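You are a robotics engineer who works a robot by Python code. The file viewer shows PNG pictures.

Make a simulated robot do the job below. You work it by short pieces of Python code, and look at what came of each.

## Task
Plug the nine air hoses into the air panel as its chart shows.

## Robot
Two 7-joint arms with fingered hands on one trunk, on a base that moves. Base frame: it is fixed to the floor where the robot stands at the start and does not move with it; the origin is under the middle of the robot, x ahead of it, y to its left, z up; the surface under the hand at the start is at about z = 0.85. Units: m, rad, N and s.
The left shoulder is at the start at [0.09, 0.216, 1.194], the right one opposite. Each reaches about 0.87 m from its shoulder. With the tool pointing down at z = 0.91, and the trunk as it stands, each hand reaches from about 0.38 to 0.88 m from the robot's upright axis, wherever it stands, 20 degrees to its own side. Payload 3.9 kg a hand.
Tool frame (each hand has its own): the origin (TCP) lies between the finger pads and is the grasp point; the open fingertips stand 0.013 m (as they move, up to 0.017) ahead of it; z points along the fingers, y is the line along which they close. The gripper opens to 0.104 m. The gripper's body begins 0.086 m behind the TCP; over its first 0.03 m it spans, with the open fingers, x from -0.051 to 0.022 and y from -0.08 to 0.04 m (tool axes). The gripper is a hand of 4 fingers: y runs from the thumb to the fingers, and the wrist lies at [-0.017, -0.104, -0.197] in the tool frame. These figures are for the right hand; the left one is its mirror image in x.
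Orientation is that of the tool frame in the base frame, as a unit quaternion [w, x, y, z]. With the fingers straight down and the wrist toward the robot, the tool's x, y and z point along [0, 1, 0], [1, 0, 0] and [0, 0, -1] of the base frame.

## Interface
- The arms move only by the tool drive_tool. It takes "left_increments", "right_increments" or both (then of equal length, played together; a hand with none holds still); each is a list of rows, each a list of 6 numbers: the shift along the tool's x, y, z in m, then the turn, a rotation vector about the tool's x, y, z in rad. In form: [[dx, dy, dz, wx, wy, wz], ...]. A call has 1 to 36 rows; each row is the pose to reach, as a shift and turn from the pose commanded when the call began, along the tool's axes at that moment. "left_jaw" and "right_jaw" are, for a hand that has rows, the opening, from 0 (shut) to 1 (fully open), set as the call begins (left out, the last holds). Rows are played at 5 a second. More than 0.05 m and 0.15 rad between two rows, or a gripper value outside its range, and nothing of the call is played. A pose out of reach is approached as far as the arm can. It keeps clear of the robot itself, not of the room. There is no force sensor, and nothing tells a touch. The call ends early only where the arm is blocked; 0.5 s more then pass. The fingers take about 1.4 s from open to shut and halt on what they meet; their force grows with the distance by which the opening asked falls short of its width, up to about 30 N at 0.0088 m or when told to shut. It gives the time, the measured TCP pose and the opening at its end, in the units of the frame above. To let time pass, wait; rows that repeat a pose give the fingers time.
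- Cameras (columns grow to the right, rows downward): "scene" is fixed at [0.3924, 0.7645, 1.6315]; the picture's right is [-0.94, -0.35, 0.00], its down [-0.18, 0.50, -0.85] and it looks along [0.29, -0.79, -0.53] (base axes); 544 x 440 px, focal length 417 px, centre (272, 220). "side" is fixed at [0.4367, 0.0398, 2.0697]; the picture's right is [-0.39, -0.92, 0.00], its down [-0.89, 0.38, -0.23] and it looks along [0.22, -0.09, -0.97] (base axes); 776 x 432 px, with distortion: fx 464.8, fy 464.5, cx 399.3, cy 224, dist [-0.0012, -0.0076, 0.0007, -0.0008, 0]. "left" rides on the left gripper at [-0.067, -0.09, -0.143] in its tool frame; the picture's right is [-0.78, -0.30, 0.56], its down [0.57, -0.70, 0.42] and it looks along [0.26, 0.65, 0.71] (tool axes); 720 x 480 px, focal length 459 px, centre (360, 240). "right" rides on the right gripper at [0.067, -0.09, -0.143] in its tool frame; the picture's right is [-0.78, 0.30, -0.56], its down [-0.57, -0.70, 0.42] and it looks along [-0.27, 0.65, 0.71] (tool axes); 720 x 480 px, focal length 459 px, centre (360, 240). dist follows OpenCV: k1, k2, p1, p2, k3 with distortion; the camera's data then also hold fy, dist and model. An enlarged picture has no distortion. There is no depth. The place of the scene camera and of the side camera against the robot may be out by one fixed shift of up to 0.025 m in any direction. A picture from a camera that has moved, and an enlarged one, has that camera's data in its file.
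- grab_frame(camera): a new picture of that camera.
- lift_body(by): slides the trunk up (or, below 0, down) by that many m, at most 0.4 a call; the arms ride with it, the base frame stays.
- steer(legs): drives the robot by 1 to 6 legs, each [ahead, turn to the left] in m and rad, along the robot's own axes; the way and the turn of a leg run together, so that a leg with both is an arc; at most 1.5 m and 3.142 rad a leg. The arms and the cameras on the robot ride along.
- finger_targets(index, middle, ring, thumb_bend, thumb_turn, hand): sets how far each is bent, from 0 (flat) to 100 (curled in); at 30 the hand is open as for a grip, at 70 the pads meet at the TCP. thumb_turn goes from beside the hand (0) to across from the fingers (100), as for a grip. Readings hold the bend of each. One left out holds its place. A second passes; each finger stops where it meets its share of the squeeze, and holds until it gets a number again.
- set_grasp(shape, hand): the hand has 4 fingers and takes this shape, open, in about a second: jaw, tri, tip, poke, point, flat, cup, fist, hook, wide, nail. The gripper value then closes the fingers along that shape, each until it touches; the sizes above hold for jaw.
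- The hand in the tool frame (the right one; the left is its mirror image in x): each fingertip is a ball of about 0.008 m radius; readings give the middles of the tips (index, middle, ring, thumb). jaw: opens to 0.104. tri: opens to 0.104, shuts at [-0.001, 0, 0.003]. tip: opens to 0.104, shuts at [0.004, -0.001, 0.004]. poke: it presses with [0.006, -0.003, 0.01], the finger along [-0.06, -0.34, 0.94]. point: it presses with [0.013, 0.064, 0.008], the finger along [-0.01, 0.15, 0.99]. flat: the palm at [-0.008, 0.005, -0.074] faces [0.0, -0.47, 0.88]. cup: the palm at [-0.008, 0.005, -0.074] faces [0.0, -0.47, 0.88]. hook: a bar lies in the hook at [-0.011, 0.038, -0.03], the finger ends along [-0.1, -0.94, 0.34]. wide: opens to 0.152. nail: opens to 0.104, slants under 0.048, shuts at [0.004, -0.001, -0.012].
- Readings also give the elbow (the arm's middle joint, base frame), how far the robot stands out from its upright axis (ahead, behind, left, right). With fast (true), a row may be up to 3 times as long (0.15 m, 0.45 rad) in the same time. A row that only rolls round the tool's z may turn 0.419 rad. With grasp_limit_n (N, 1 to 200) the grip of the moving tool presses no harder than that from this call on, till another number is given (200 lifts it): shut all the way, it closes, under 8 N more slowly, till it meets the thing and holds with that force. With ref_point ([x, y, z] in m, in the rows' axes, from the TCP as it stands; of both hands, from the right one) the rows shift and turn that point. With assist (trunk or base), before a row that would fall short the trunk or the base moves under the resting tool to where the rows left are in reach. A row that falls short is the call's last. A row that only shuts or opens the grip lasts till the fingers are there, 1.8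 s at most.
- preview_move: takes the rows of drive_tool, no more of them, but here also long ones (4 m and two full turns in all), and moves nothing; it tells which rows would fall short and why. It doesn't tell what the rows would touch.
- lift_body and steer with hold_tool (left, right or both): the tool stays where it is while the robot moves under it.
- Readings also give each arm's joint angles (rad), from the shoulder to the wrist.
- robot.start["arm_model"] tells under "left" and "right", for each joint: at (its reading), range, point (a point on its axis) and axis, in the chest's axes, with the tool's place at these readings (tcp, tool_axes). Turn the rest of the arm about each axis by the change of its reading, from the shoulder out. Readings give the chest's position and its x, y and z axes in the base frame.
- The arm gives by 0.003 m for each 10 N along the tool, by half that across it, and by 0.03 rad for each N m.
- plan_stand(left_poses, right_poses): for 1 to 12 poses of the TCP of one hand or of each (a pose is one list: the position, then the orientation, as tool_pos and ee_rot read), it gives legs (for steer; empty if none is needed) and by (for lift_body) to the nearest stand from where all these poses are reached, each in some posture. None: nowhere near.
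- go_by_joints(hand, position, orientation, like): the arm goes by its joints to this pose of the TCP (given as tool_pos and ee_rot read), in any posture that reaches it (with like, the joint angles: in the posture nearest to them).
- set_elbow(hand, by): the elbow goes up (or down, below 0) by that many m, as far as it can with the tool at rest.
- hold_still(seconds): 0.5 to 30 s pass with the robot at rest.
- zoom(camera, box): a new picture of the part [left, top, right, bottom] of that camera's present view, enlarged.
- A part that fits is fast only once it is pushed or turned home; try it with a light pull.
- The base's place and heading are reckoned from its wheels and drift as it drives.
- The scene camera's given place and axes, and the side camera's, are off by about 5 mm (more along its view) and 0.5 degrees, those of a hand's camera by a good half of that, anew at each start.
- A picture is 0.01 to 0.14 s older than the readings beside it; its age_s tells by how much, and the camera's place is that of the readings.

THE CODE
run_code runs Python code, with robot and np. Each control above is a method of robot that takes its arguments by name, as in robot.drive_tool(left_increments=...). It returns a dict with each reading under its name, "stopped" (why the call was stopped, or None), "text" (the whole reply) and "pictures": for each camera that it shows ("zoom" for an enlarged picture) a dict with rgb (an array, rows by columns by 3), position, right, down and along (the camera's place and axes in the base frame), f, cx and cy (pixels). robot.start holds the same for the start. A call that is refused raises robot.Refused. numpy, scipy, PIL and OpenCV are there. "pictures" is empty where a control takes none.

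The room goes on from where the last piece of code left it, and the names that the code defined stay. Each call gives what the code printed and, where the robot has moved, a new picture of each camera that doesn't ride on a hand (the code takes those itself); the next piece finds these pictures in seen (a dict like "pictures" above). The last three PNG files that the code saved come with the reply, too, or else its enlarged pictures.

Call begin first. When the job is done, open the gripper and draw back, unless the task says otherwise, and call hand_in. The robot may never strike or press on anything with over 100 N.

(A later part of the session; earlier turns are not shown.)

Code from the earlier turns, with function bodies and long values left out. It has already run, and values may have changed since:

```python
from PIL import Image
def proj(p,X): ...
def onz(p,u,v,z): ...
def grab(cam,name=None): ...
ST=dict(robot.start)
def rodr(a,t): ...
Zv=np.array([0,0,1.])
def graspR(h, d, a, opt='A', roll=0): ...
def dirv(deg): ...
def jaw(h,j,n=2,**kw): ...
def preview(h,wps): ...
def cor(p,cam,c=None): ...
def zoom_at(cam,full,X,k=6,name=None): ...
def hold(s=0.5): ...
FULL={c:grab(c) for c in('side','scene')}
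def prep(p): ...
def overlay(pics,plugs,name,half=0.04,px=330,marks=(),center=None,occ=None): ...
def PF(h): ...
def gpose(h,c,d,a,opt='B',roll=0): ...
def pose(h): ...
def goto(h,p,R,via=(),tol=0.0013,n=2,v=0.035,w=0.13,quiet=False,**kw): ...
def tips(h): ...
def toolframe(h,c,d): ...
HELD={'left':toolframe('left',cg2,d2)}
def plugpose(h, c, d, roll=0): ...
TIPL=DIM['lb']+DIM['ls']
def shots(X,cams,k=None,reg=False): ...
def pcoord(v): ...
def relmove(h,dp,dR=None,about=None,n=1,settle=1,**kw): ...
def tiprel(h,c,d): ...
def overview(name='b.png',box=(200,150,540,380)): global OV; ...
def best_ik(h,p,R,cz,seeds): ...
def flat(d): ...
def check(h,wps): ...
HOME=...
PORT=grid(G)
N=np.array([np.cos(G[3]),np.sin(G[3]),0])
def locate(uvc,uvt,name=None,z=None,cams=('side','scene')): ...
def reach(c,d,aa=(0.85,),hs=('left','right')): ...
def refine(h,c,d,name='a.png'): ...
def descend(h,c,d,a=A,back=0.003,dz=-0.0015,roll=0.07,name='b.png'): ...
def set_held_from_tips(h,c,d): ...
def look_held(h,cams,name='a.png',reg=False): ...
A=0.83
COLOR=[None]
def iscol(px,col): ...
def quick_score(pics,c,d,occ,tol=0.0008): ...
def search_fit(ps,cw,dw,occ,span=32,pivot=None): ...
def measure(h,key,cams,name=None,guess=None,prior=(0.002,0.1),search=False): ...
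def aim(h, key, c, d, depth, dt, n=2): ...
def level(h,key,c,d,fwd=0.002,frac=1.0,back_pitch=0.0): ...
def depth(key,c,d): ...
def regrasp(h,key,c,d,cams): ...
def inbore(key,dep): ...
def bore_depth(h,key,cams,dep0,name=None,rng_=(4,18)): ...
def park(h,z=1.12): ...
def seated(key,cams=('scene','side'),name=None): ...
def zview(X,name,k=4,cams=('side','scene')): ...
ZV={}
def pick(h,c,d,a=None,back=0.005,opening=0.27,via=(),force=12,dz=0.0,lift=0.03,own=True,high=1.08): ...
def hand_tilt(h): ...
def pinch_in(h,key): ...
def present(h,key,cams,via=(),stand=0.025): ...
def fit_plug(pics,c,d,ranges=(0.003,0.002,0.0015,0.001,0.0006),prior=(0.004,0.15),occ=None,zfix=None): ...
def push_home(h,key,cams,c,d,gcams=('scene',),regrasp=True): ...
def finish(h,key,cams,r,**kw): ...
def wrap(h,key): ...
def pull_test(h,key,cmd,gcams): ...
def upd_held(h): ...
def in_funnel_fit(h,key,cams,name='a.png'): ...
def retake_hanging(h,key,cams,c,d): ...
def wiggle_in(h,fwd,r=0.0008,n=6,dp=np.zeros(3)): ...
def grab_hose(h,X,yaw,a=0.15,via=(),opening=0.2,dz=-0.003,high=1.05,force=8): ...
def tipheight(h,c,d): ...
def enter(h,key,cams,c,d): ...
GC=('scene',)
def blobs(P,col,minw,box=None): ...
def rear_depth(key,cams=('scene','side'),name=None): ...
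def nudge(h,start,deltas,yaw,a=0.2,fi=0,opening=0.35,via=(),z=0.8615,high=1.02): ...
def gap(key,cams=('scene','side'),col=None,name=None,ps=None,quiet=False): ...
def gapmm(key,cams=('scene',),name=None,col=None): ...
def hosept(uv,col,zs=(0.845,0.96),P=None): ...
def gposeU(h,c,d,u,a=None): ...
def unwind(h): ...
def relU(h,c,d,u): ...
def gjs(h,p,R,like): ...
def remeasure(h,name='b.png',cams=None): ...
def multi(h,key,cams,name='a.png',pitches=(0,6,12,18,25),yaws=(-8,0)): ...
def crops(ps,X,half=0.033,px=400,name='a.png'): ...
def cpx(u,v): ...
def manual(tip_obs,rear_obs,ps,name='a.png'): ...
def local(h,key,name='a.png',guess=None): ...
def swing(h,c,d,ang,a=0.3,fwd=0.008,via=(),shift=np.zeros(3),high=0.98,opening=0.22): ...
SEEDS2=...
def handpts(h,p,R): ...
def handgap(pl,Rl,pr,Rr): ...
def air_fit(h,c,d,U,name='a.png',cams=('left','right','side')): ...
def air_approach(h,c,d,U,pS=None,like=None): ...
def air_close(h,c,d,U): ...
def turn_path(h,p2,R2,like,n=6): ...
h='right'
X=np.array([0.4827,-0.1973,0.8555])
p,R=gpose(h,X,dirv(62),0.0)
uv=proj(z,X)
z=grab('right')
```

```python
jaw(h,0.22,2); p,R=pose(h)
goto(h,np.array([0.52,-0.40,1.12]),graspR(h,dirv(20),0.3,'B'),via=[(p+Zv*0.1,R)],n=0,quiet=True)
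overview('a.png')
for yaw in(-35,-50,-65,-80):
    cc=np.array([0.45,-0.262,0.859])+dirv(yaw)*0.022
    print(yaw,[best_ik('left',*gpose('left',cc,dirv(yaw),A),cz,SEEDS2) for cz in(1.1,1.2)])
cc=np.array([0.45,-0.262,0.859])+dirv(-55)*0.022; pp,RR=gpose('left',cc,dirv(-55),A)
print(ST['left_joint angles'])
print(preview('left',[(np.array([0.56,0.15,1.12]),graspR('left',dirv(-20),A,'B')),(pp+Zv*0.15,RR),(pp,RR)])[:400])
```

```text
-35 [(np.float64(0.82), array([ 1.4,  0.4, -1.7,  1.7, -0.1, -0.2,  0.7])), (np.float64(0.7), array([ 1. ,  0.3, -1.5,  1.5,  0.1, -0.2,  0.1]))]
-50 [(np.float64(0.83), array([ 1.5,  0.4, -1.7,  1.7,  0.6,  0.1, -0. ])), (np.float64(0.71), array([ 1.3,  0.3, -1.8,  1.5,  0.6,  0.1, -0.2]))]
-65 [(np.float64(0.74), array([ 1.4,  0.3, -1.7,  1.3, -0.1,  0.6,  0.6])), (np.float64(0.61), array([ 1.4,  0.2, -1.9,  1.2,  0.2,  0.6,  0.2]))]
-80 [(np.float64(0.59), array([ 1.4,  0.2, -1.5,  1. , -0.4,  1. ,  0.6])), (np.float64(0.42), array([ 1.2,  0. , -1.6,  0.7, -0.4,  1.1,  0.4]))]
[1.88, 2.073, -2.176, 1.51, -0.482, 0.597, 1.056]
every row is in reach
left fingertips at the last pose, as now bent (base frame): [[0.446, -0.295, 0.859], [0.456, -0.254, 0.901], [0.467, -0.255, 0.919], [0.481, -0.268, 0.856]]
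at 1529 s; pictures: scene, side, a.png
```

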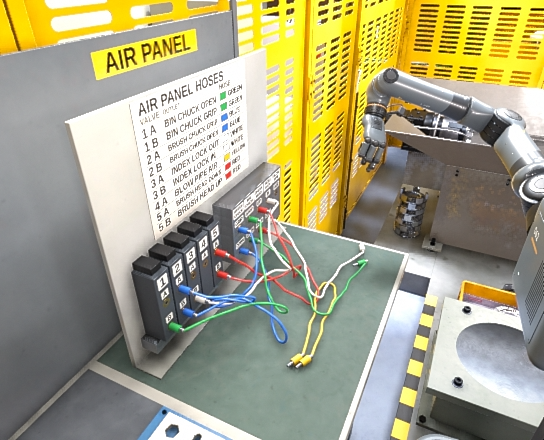

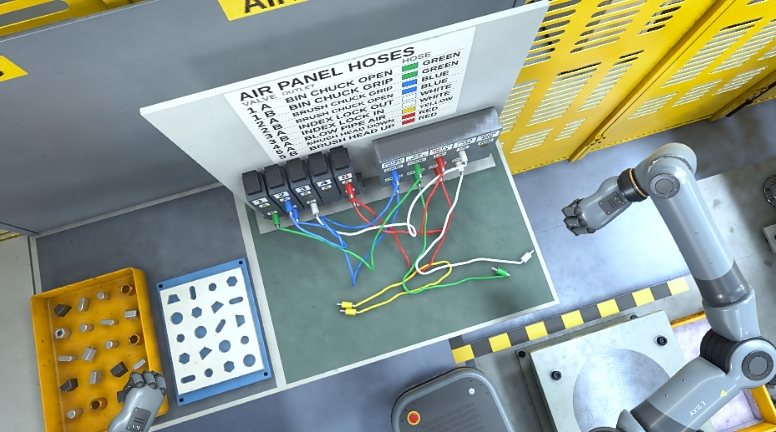

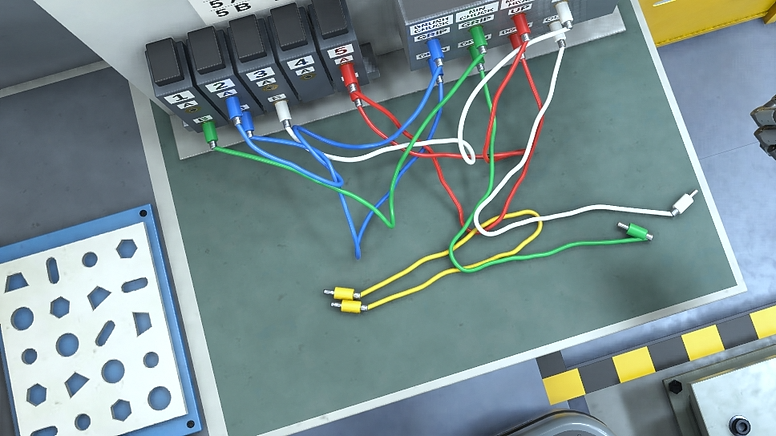

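```python
def swing2(h,c,d,ang,a=0.15,fwd=0.019,via=(),shift=np.zeros(3),high=0.98,opening=0.13,force=8,rise=0.003):
    dh=flat(d); c=np.r_[c[:2],0.8595]; p,R=gpose(h,c+dh*fwd,dh,a); piv=c-dh*0.022; lift=Zv*rise
    W=[(p+lift,R),(p+lift+shift,R)]
    for f in (0.33,0.67,1.0):
        Q=rodr(Zv,np.radians(ang*f)); W.append((piv+Q@(p-piv)+shift+(lift if f<1 else Zv*0.001),Q@R))
    wps=list(via)+[(np.r_[p[:2],high],R),(p+Zv*0.025,R)]
    if not check(h,wps+[(p,R)]+W): return False
    jaw(h,opening,2,grasp_limit_n=force); goto(h,*wps[-1],via=wps[:-1],quiet=True); goto(h,p,R,v=0.006,n=0,quiet=True); tiprel(h,c,dh)
    jaw(h,0.0,4,grasp_limit_n=force); tiprel(h,c,dh)
    tp=tips(h); overlay(shots(c,[h,'scene']),[],'b.png',center=c,px=260,marks=[tp[0],tp[3]],half=0.045)
    goto(h,*W[-1],via=W[:-1],v=0.008,w=0.08,n=0,quiet=True)
    jaw(h,0.2,3); relmove(h,Zv*0.06,n=5); return True
c,d=locate((637,232),(618,225),'c.png'); yaw=np.degrees(np.arctan2(d[1],d[0]))
print(swing2(h,c,d,-60-yaw,shift=np.array([-0.03,0.005,0])))
p,R=pose(h); goto(h,*HOME[h],via=[(p+Zv*0.12,R)],n=0,quiet=True); overview('a.png')
```

```text
plug [ 0.4825 -0.2674  0.8585] yaw 41 pitch -1 [(41, 0.1), (33, 0.1)]
index [18.6 13.9  1.9] thumb [ 19.3 -14.9   0.6] middle [25.4 -9.7 51.2]
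index [17.1  6.2  0.9] thumb [ 21.  -11.    1.1] middle [24.6 -9.  57.3]
right at [ 0.4603 -0.3143  0.866 ] err 3.2mm 0.011rad q [0.262, 1.885, -0.963, 2.372, 0.157, -0.499, 1.407]
True
right at [ 0.55   -0.4521  1.1539] err 4.4mm 0.002rad q [1.11, 2.159, -1.227, 1.798, -0.513, 0.639, 1.285]
at 1551 s; pictures: scene, side, c.png, b.png, a.png
```

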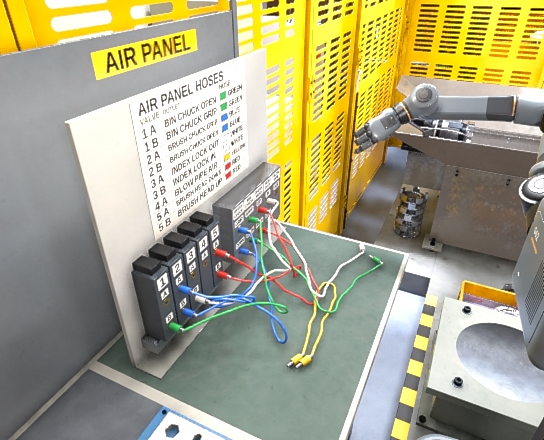

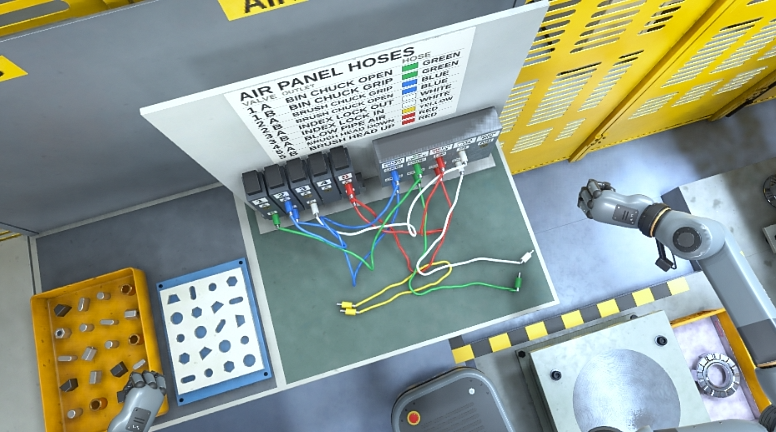

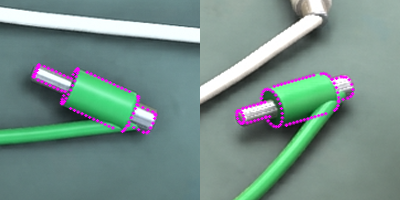

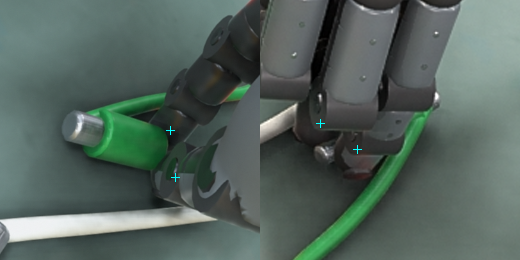

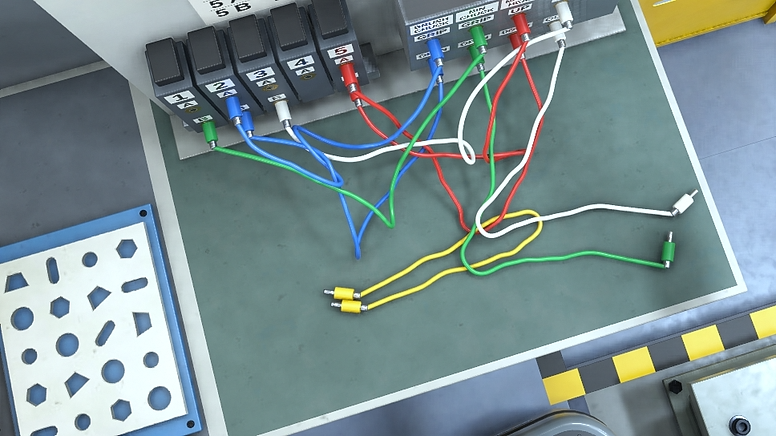

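```python
h='left'; key='1A'; CAMS=[h,'scene','side']; COLOR[0]='green'
c,d=locate((668,253),(671,233),'c.png'); c[2]=min(c[2],0.859)
if gjs(h,np.array([0.58,0.18,1.14]),graspR(h,dirv(-20),A,'B'),[1.2,1.6,-1.4,1.8,-0.5,0.5,1.0]):
    if pick(h,c,d,back=0.0025,high=1.0,via=[(np.array([0.50,-0.08,1.12]),graspR(h,dirv(-30),A,'B'))]):
        c1,d1=remeasure(h)
```

```text
plug [ 0.4399 -0.2955  0.8578] yaw -31 pitch 3 [(54, 0.1), (38, 0.1)]
gjs [ 1.38  1.64 -1.32  1.78 -0.5   0.84  1.02] xmax 0.613 zmin 1.078 y 0.18 0.58
left gj None [0.5808, 0.1789, 1.141] [1.377, 1.635, -1.299, 1.777, -0.518, 0.846, 1.037]
own cam: shift [ 0.1  0.4 -0.3] dyaw 0.5 [(41, 0.0)]
index [ -0.5 -14.9   8.6] thumb [-1.5 20.3  7.1] middle [-28.3  11.2  50.9]
index [ -1.2 -14.4   2. ] thumb [ 1.6 11.5  3.3] middle [-34.8   8.   50.8]
held: shift [ 0.8  0.1 -0.5] turn 4.2 [(19, 0.3), (21, 0.1), (1, 0.0)] 0.0102
index [ -1.1 -14.4   1.6] thumb [-0.8 14.4  2.3] middle [-37.5   6.5  52. ]
held [ 0.4396 -0.2962  0.8842] yaw -34 pitch -1 [(19, 0.7), (21, 0.1), (2, 0.1)] 0.0102 tilt 0.74
index [ -0.7 -15.3   0.9] thumb [-1.2 13.5  1.6] middle [-37.2   4.5  51.6]
at 1568 s; pictures: scene, side, c.png, a.png, b.png
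```

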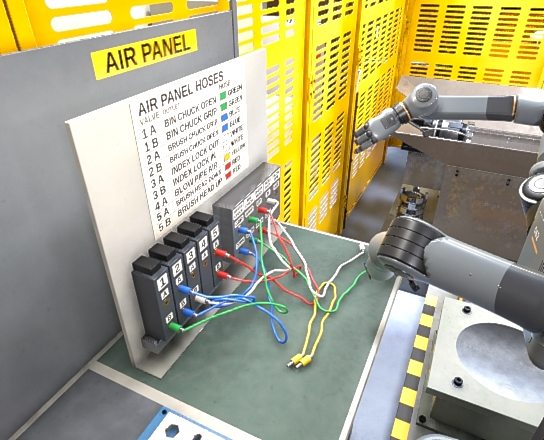

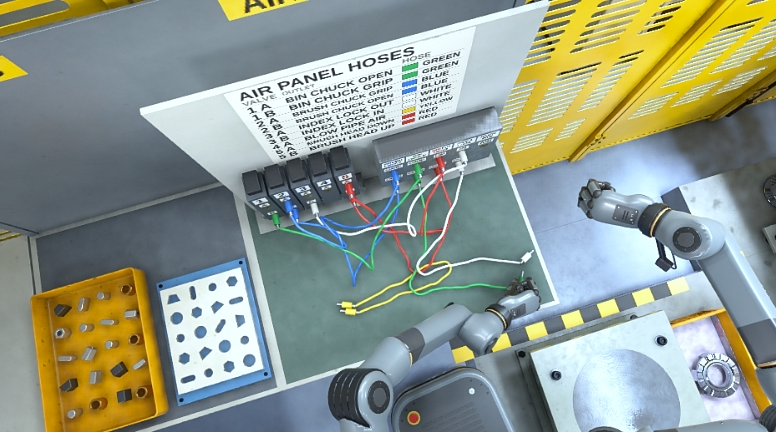

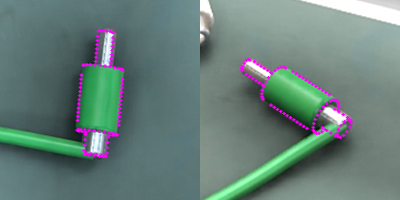

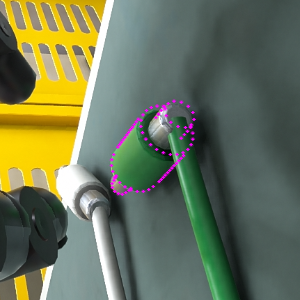

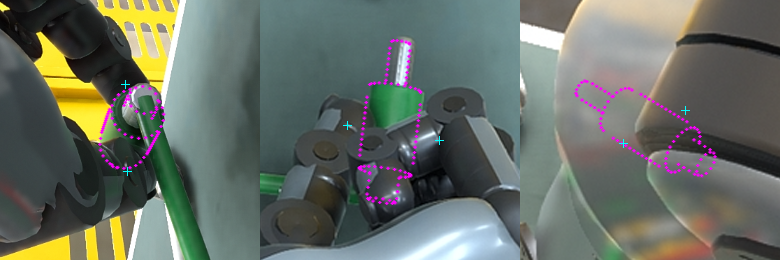

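```python
HELD[h]=toolframe(h,c1,d1)
wps=[plugpose(h,np.array([0.46,-0.22,0.97]),dirv(-35)),plugpose(h,np.array([0.50,-0.05,1.03]),dirv(-35)),plugpose(h,np.array([0.54,0.08,1.08]),dirv(-30)),plugpose(h,np.array([0.62,0.16,1.09]),dirv(-15))]
if check(h,wps):
    goto(h,*wps[-1],via=wps[:-1],v=0.014,w=0.08,n=0); hold(0.5); overview('a.png'); c1,d1=remeasure(h)
    z=cor(zoom_at('scene',FULL['scene'],np.array([0.66,-0.02,0.96]),3.0),'scene'); Image.fromarray(z['rgb']).save('c.png')
```

```text
left at [0.62   0.1598 1.0972] err 1.7mm 0.001rad q [0.958, 1.487, -0.955, 1.787, -0.668, 0.522, 1.314]
held [0.6223 0.1596 1.0913] yaw -16 pitch 2 [(36, 0.5), (19, 0.3), (33, 0.4)] 0.0102 tilt 0.84
index [ -1.5 -14.5  -0.2] thumb [-2.1 13.6  2.2] middle [-35.6   4.1  52. ]
at 1578 s; pictures: scene, side, a.png, b.png, c.png
```

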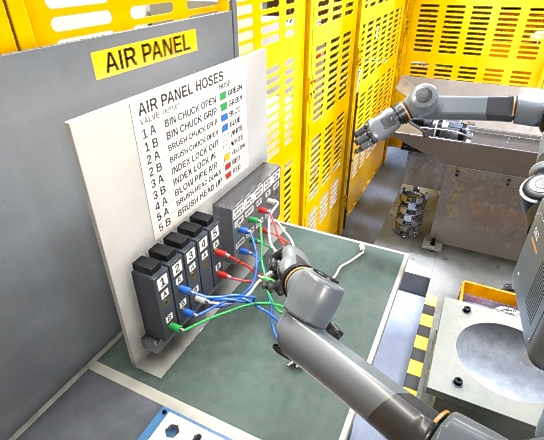

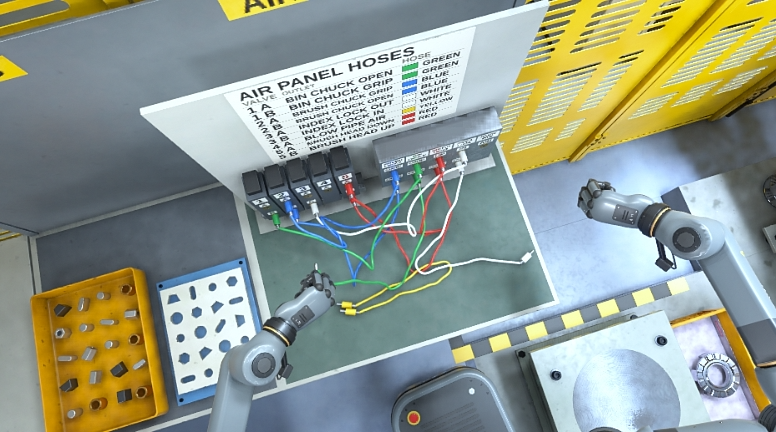

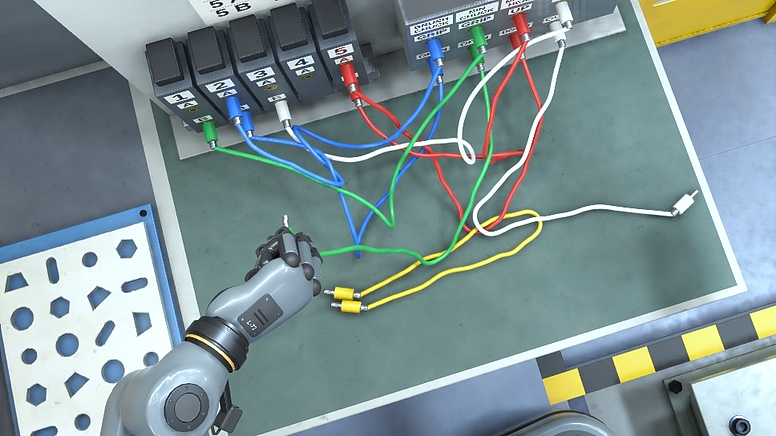

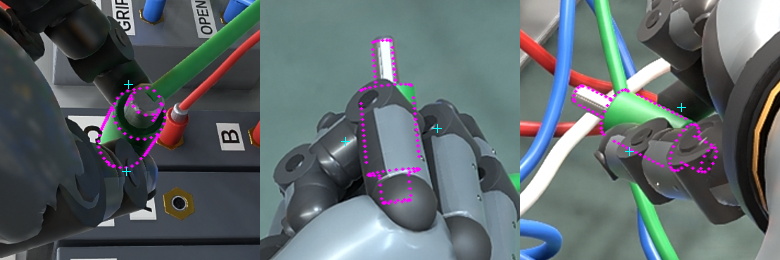

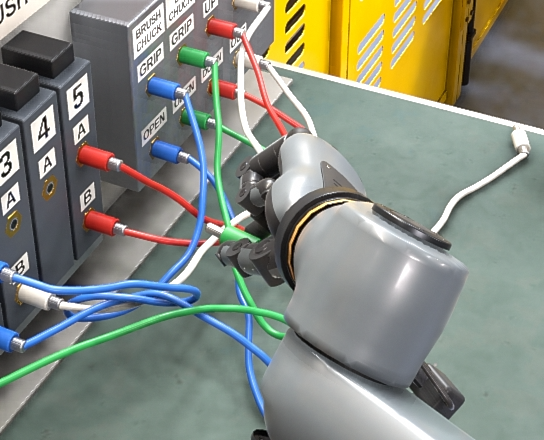

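```python
HELD[h]=toolframe(h,c1,d1)
r=present(h,key,CAMS,via=[plugpose(h,np.array([0.68,0.23,1.12]),N)]); overview('c.png'); print(hand_tilt(h))
z=cor(zoom_at('scene',FULL['scene'],np.array([0.68,0.02,0.96]),3.0),'scene'); Image.fromarray(z['rgb']).save('b.png')
```

```text
1A tip [-25.1  -3.2  -0.9] ang [-1.7 -1.6] dev [ 0.2 -1.6 -0.8] [(38, 0.2), (17, 0.0), (12, 0.2)] w 0.0102 S
index [ -1.3 -12.9   0.7] thumb [-2.8 15.2  2.8] middle [-37.3   5.2  51.8]
0.801404562975531
at 1581 s; pictures: scene, side, a.png, c.png, b.png
```

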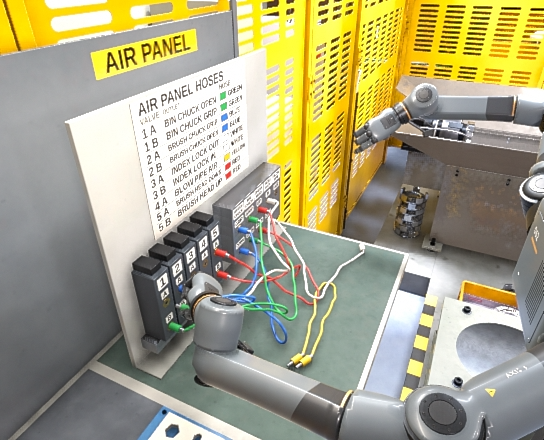

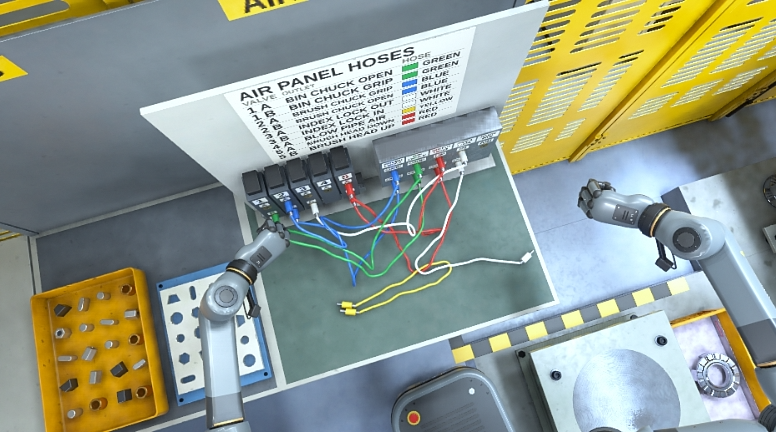

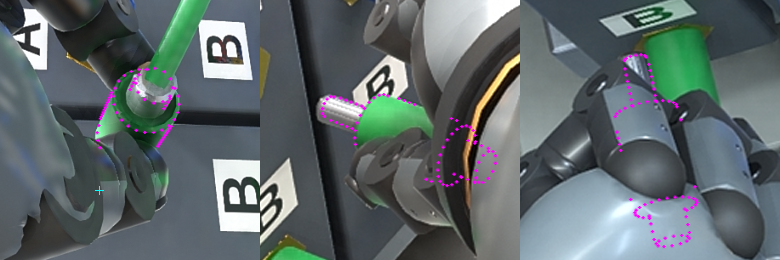

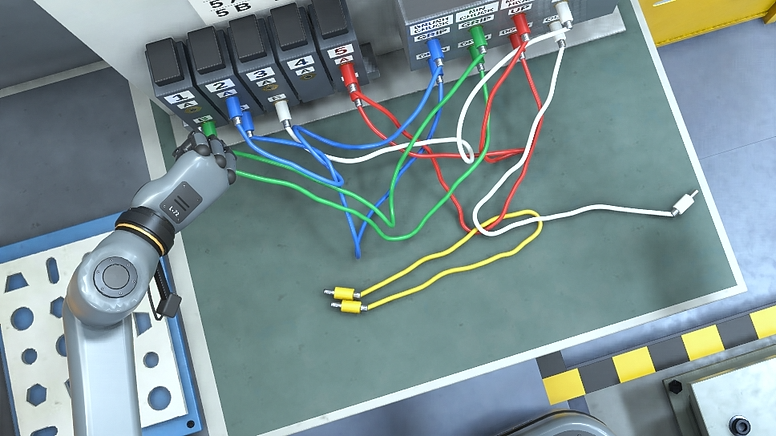

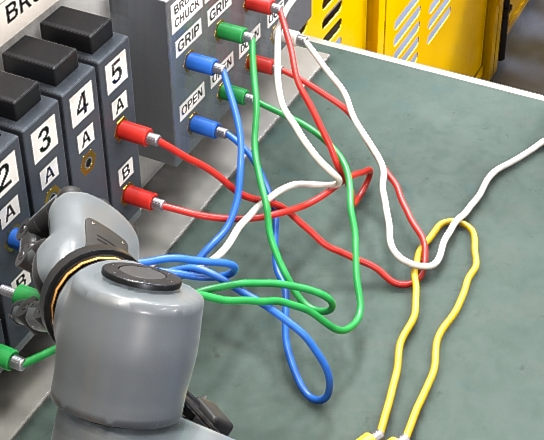

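```python
r=enter(h,key,CAMS,*r); print(r,hand_tilt(h))
g=gapmm(key,GC,name='b.png'); print(g,pcoord(tips(h)[[0,3]].mean(0)-PORT[key])*1000)
```

```text
1A tip [-9.1  0.3  0.7] ang [ 1.1 -0.1] dev [0.  1.2 0.1] [(39, 0.1), (26, 0.1), (8, 0.2)] w 0.0102 
1A tip [-3.   1.2  0. ] ang [2.1 0.3] dev [-1.4  0.2  0.4] [(35, 0.1), (29, 0.2), (5, 0.2)] w 0.0102 
1A tip [5.3 0.5 0.9] ang [ 1.3 -1. ] dev [-0.4  0.3 -0. ] [(37, 0.2), (18, 0.1), (2, 0.0)] w 0.0091 
  gap 8.0 tips 2.0 -0.0002
(array([0.8139, 0.2207, 1.0218]), array([ 0.9959, -0.0883, -0.0177])) 0.8275472646076687
8.0 [-22.0964  -0.3807   3.3121]
at 1585 s; pictures: scene, side, a.png, b.png
```

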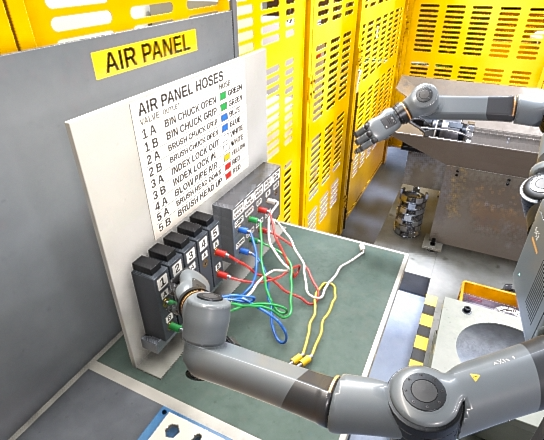

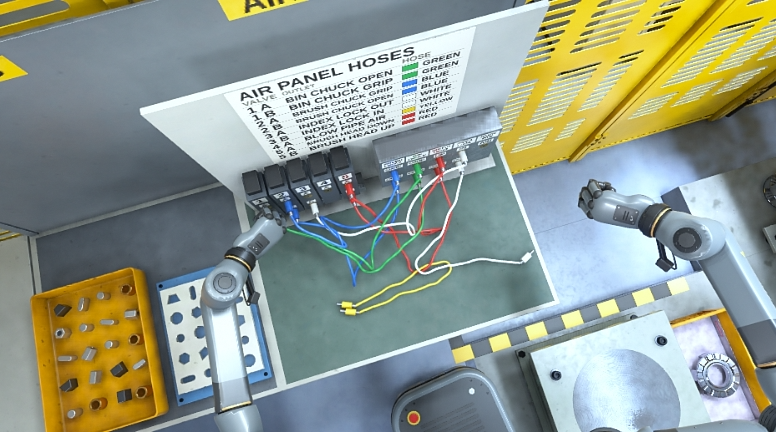

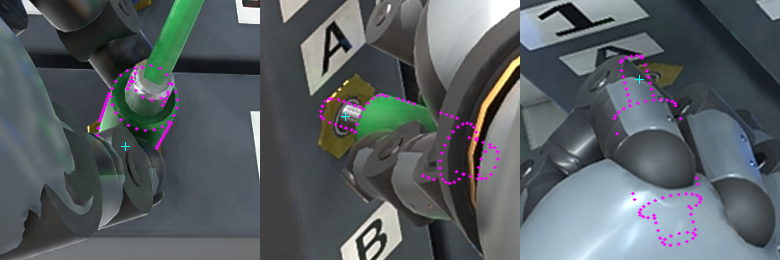

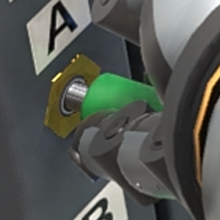

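```python
wiggle_in(h,0.0025,n=6); g=gapmm(key,GC); print(g)
finish(h,key,CAMS,inbore(key,(14.5-g)/1000))
```

```text
6.8
let go: gap 6.8 (fit 6.8)
index [ -4.7 -19.2  -1.1] thumb [-6.9 19.2 -4. ] middle [-33.6   9.9  39.7]
cmd 17 pinch 12.5 gap 3.6 ch -0.0032 | cmd 19 pinch 15.8 gap -0.3 ch -0.0015 | cmd 21 pinch 16.0 gap -0.8 ch -0.0030
under pull: gap -0.8 pinch -18.8 0.0023 0.0086
home True
1A final gap [-0.6, -0.8]
at 1604 s; pictures: scene, side, b.png, a.png, c.png
```

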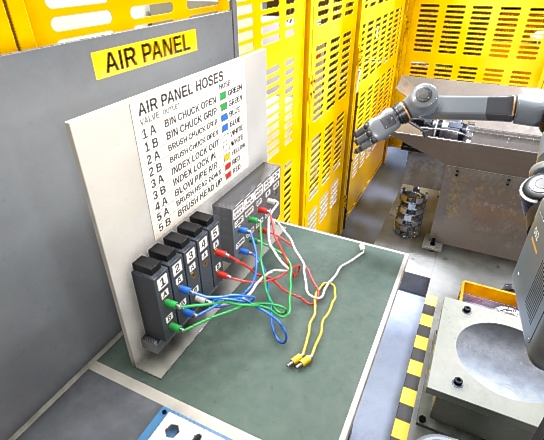

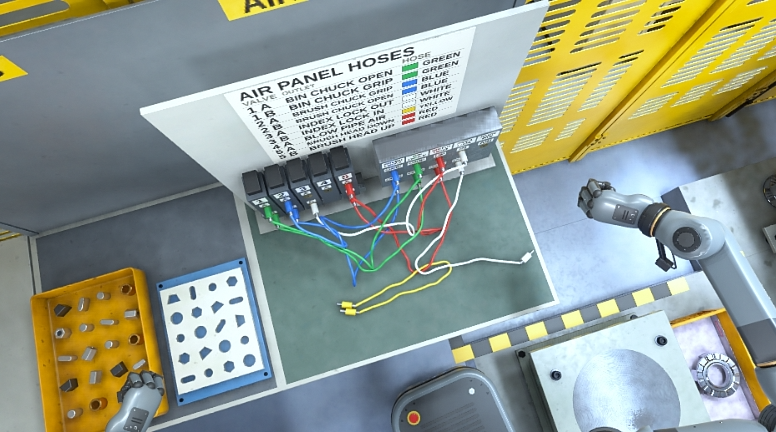

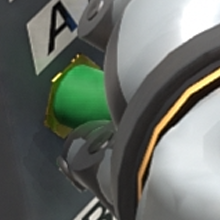

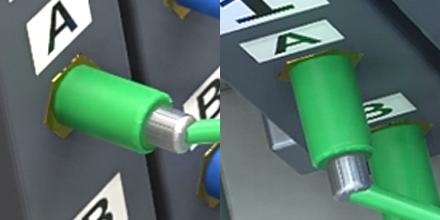

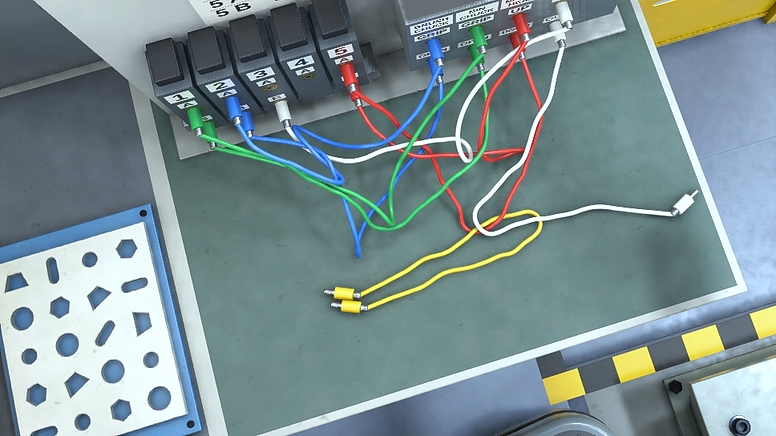

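```python
h='right'; key='3A'; CAMS=[h,'scene','side']; COLOR[0]='white'
c,d=locate((684,204),(697,191),'c.png'); c[2]=min(c[2],0.859); reach(c,d,(A,),('right',)); print(ST['right_joint angles'])
if pick(h,c,d,back=0.006,high=1.0):
    c1,d1=remeasure(h)
```

```text
plug [ 0.4916 -0.3451  0.8582] yaw -69 pitch 3 [(49, 0.2), (36, 0.2)]
   right 0.83 (np.float64(0.3), array([-0.2,  0.6, -0.4,  2.2, -0.6, -1.1,  0.3]))
[1.14, 2.155, -1.251, 1.798, -0.532, 0.639, 1.299]
PREVIEW right hand would fall short: row 1, 3 (row 1: joint 2, 4 at its end (1 is at the shoulder); short by 0.032 m and 0.157 rad; another posture of the arm reaches the last pose; with assist the robot looks for a place from which the rows are in reach)
right fingertips at the last pose, as now bent (base frame): [[0.507, -0.333, 0.857], [0.471, -0.318,
at 1604 s; pictures: scene, side, c.png
```

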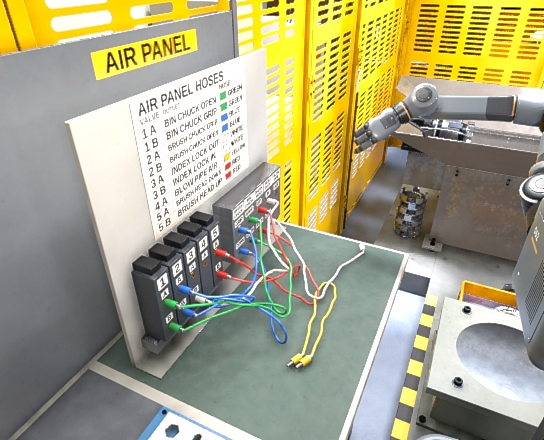

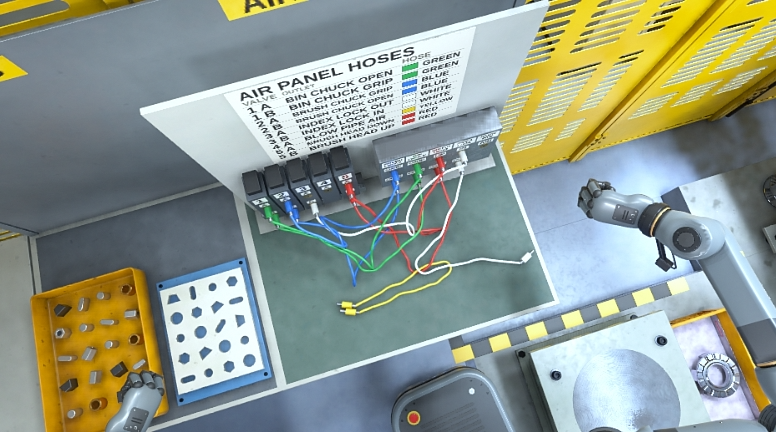

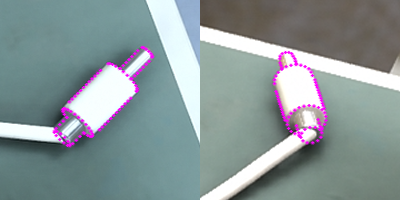

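```python
h='left'; CAMS=[h,'scene','side']; print(best_ik(h,*gpose(h,c,flat(d),A),1.15,SEEDS2))
if gjs(h,np.array([0.56,0.18,1.15]),graspR(h,dirv(-25),A,'B'),[1.2,1.6,-1.4,1.8,-0.5,0.5,1.0]):
    if pick(h,c,d,back=0.006,high=1.0,via=[(np.array([0.50,-0.12,1.13]),graspR(h,dirv(-50),A,'B'))]):
        c1,d1=remeasure(h)
```

```text
(np.float64(0.28), array([ 1.3, -0.1, -1.7,  0.6, -0.1,  0.9,  0.5]))
gjs [ 1.36  1.67 -1.28  1.79 -0.46  0.93  0.95] xmax 0.598 zmin 1.079 y 0.18 0.58
left gj None [0.5597, 0.1797, 1.1493] [1.292, 1.66, -1.201, 1.796, -0.485, 0.929, 0.967]
own cam: shift [ 1.1 -0.8  0.5] dyaw 1.0 [(37, 0.0)]
index [ -6.2 -19.3   6.3] thumb [-7.2 17.5  4.4] middle [-33.8   8.3  49. ]
index [ -6.2 -13.1   0.4] thumb [-4.4 12.8  4.2] middle [-38.9   7.7  50. ]
held: shift [-1.3  1.9 -0.8] turn 2.6 [(23, 0.7), (12, 0.1), (3, 0.2)] 0.0081
index [ -2.4 -13.8   1.5] thumb [-2.2 12.8  1.6] middle [-36.9   7.6  52.5]
held [ 0.4909 -0.3449  0.887 ] yaw -74 pitch -3 [(30, 0.3), (13, 0.0), (1, 0.1)] 0.0081 tilt 0.35
index [ -1.3 -13.5   2.3] thumb [-3.9 13.   2.3] middle [-40.6   4.1  51.4]
at 1619 s; pictures: scene, side, a.png, b.png
```

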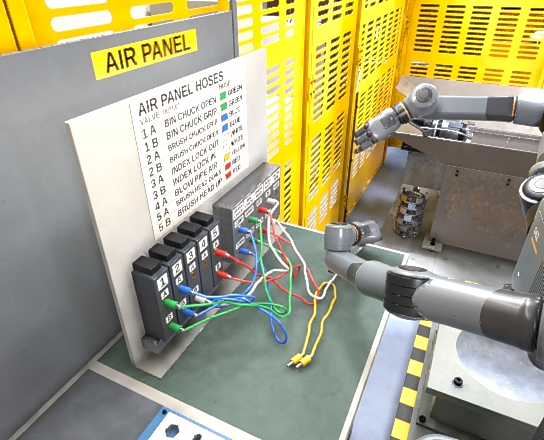

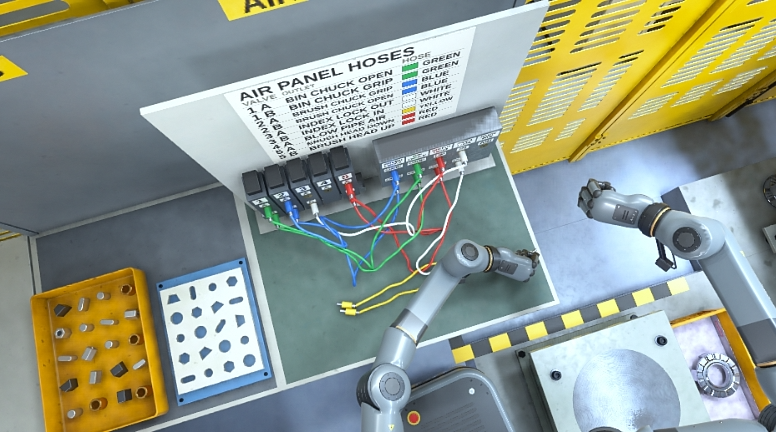

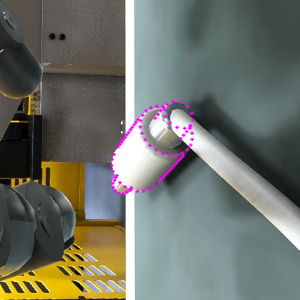

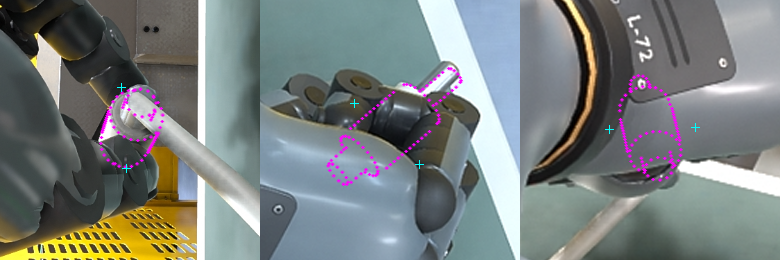

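```python
wps=[plugpose(h,np.array([0.48,-0.27,0.98]),dirv(-62)),plugpose(h,np.array([0.50,-0.10,1.07]),dirv(-45)),plugpose(h,np.array([0.55,0.03,1.13]),dirv(-30)),plugpose(h,np.array([0.64,0.10,1.13]),dirv(-12))]
if check(h,wps):
    goto(h,*wps[-1],via=wps[:-1],v=0.014,w=0.08,n=0); hold(0.5); overview('a.png'); c1,d1=remeasure(h)
    z=cor(zoom_at('scene',FULL['scene'],np.array([0.68,0.0,0.98]),3.0),'scene'); Image.fromarray(z['rgb']).save('c.png')
```

```text
left at [0.6361 0.1024 1.1342] err 3.7mm 0.007rad q [1.862, 1.429, -1.913, 1.805, -0.157, 0.375, 1.108]
held [0.6413 0.1006 1.1268] yaw -16 pitch -1 [(30, 0.6), (18, 0.2), (24, 0.1)] 0.0058 tilt 0.78
index [ -5.  -14.3   0.7] thumb [-5.4 13.6  3.6] middle [-39.1   5.4  53.3]
at 1630 s; pictures: scene, side, a.png, b.png, c.png
```

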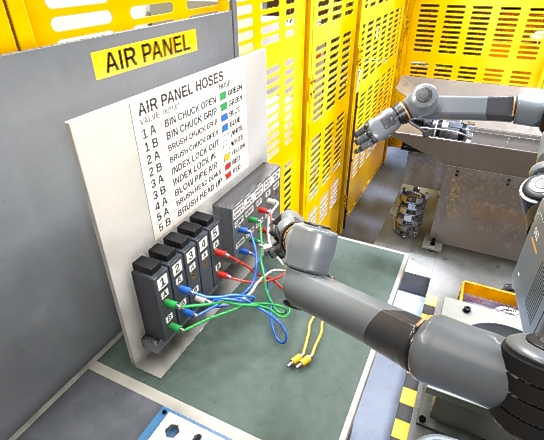

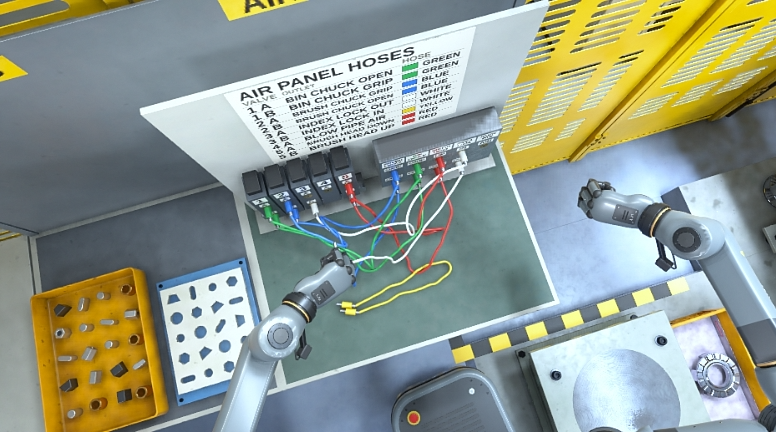

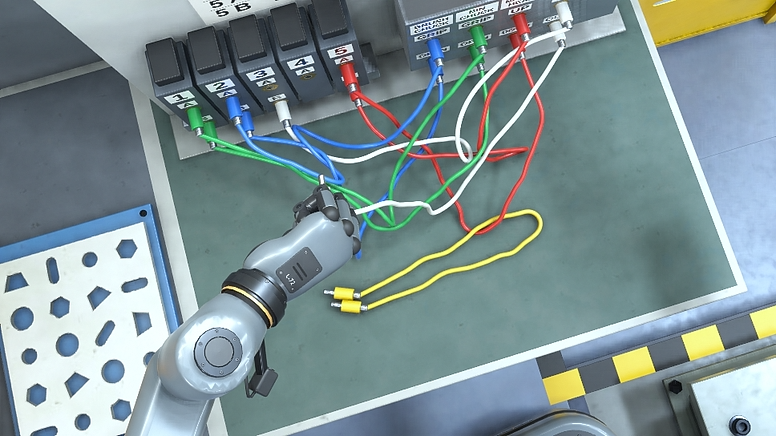

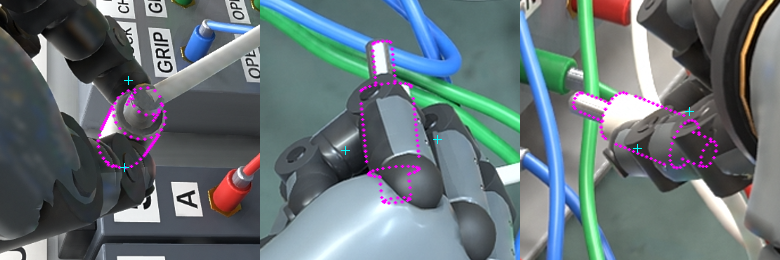

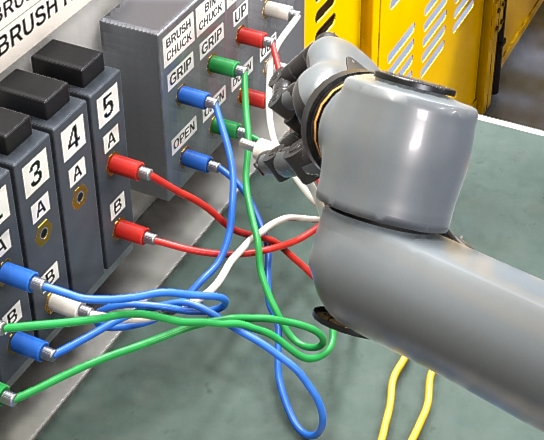

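```python
HELD[h]=toolframe(h,c1,d1)
wps=[plugpose(h,PORT[key]-N*(TIPL+0.07)+Zv*0.07,N),plugpose(h,PORT[key]-N*(TIPL+0.022)+Zv*0.03,N),plugpose(h,PORT[key]-N*(TIPL+0.02),N)]
if check(h,wps+[plugpose(h,PORT[key]-N*(TIPL-0.02),N)]):
    goto(h,*wps[-1],via=wps[:-1],v=0.012,w=0.08,n=1); hold(0.5)
    overview('c.png'); c,d=measure(h,key,CAMS,'a.png',search=True); tiprel(h,c,d); print(hand_tilt(h))
    z=cor(zoom_at('scene',FULL['scene'],np.array([0.72,0.03,0.98]),3.0),'scene'); Image.fromarray(z['rgb']).save('b.png')
```

```text
left at [0.7719 0.1257 1.0279] err 0.8mm 0.007rad q [1.489, 1.056, -1.723, 1.302, -0.01, 0.302, 0.885]
3A tip [-22.    2.7   1.3] ang [3.9 1.7] dev [-1.5  0.   0.1] [(36, 0.6), (36, 0.1), (14, 0.1)] w 0.0076 S
index [ -4.3 -14.1   0.8] thumb [-3.1 13.5  2.1] middle [-35.4   8.1  54.3]
0.7944782234792022
at 1635 s; pictures: scene, side, c.png, a.png, b.png
```

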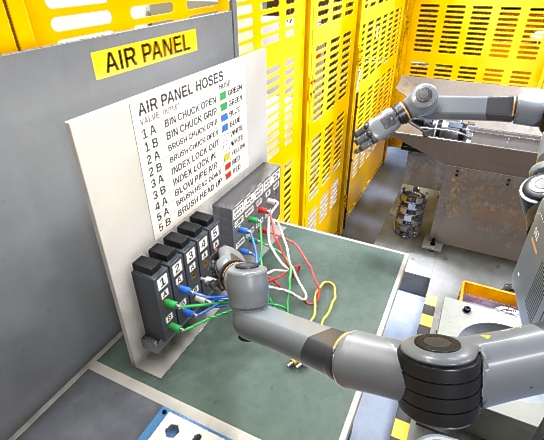

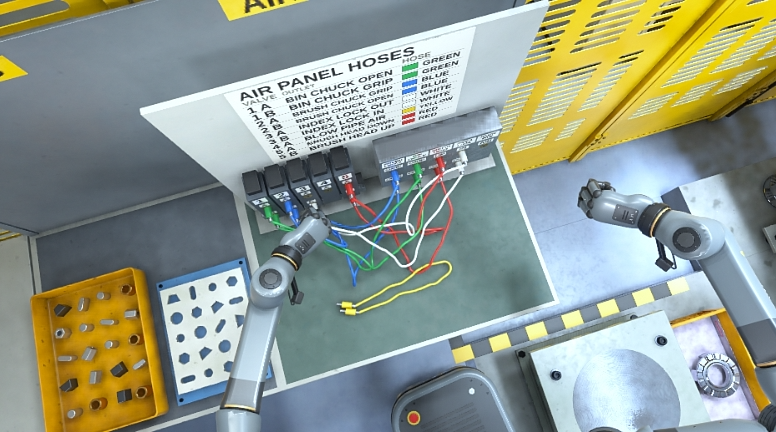

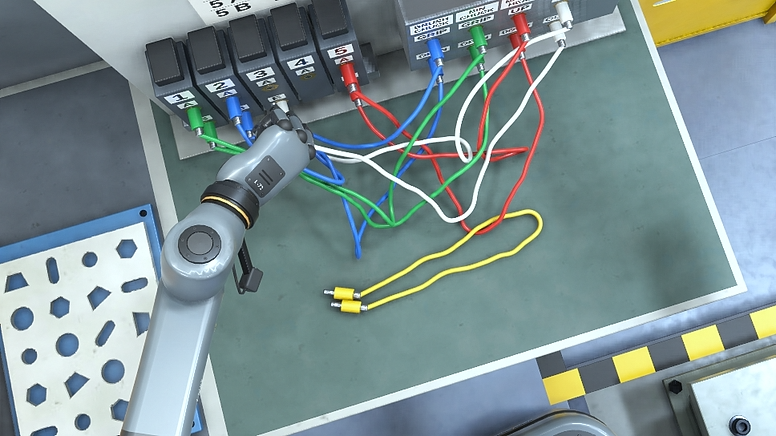

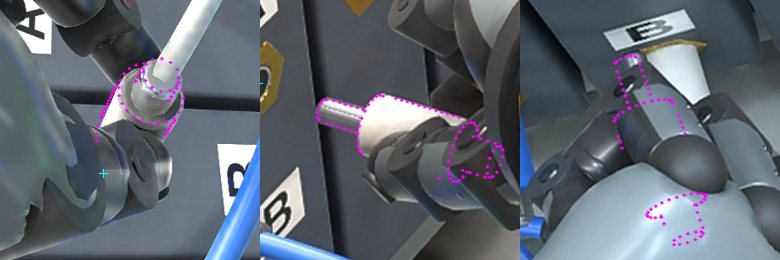

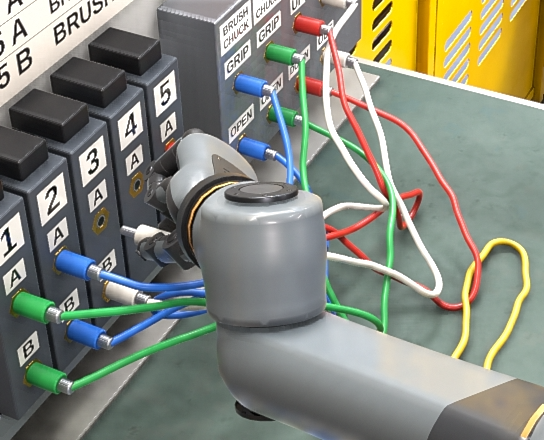

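```python
r=enter(h,key,CAMS,c,d); print(r,hand_tilt(h))
g=gapmm(key,GC,name='b.png'); print(g,pcoord(tips(h)[[0,3]].mean(0)-PORT[key])*1000)
```

```text
3A tip [-8.  -1.5 -0.7] ang [-2.  -1.1] dev [-0.4 -0.2 -0.2] [(35, 0.6), (21, 0.1), (9, 0.1)] w 0.0076 
3A tip [-2.8  1.2 -0.8] ang [-0.8 -0.8] dev [ 0.8 -0.1 -0.9] [(40, 0.3), (21, 0.1), (7, 0.1)] w 0.0076 
3A tip [ 4.5 -2.3 -0.8] ang [-4.1  0.1] dev [ 0.2 -0.1 -0.1] [(38, 0.2), (13, 0.0), (8, 0.0)] w 0.0081 S
  gap 10.0 tips 3.1 -0.0008
3A tip [ 7.9 -1.6 -0.3] ang [-5.2 -0.7] dev [ 0.  -0.4  0.5] [(40, 0.9), (12, 0.2), (3, 0.1)] w 0.0068 
  gap 6.2 tips 3.4 -0.0004
(array([0.8055, 0.122 , 1.0205]), array([ 0.9795, -0.2012, -0.012 ])) 0.7717252523141731
6.2 [-24.0639   1.8063   3.5043]
at 1640 s; pictures: scene, side, a.png, b.png
```

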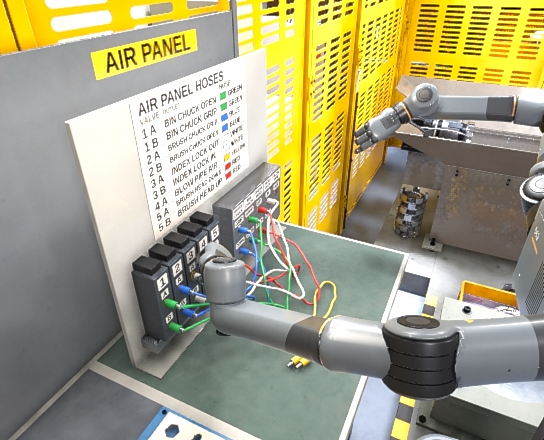

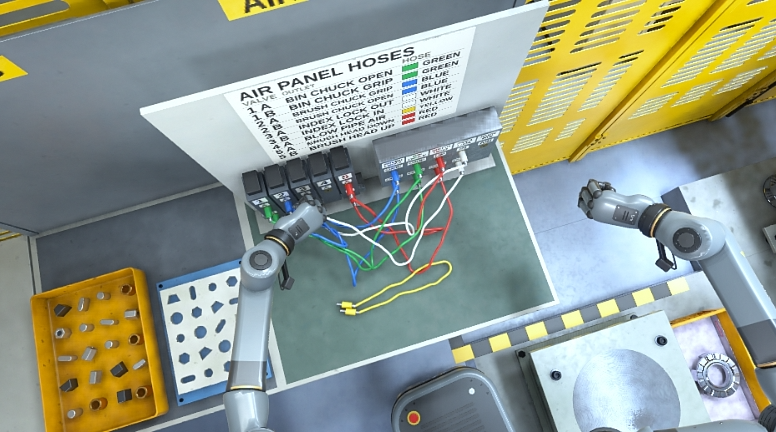

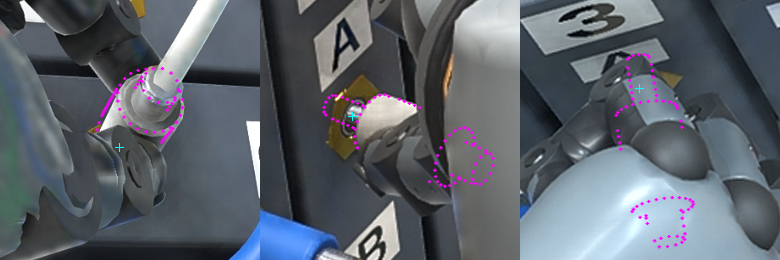

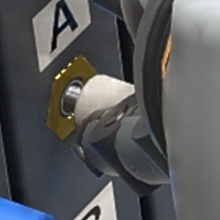

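```python
finish(h,key,CAMS,inbore(key,(14.5-g)/1000))
```

```text
let go: gap 6.7 (fit 6.2)
index [ -5.5 -20.   -1.1] thumb [-6.9 20.5 -3. ] middle [-35.8   8.6  40.4]
cmd 17 pinch 11.5 gap 4.5 ch -0.0021 | cmd 19 pinch 11.6 gap 3.8 ch -0.0032 | cmd 21 pinch 15.5 gap 0.6 ch -0.0027 | cmd 23 pinch 15.5 gap 0.6 ch -0.0030
under pull: gap 0.6 pinch -19.6 0.0013 0.0123
home True
3A final gap [0.6, 0.2]
at 1659 s; pictures: scene, side, b.png, a.png, c.png
```

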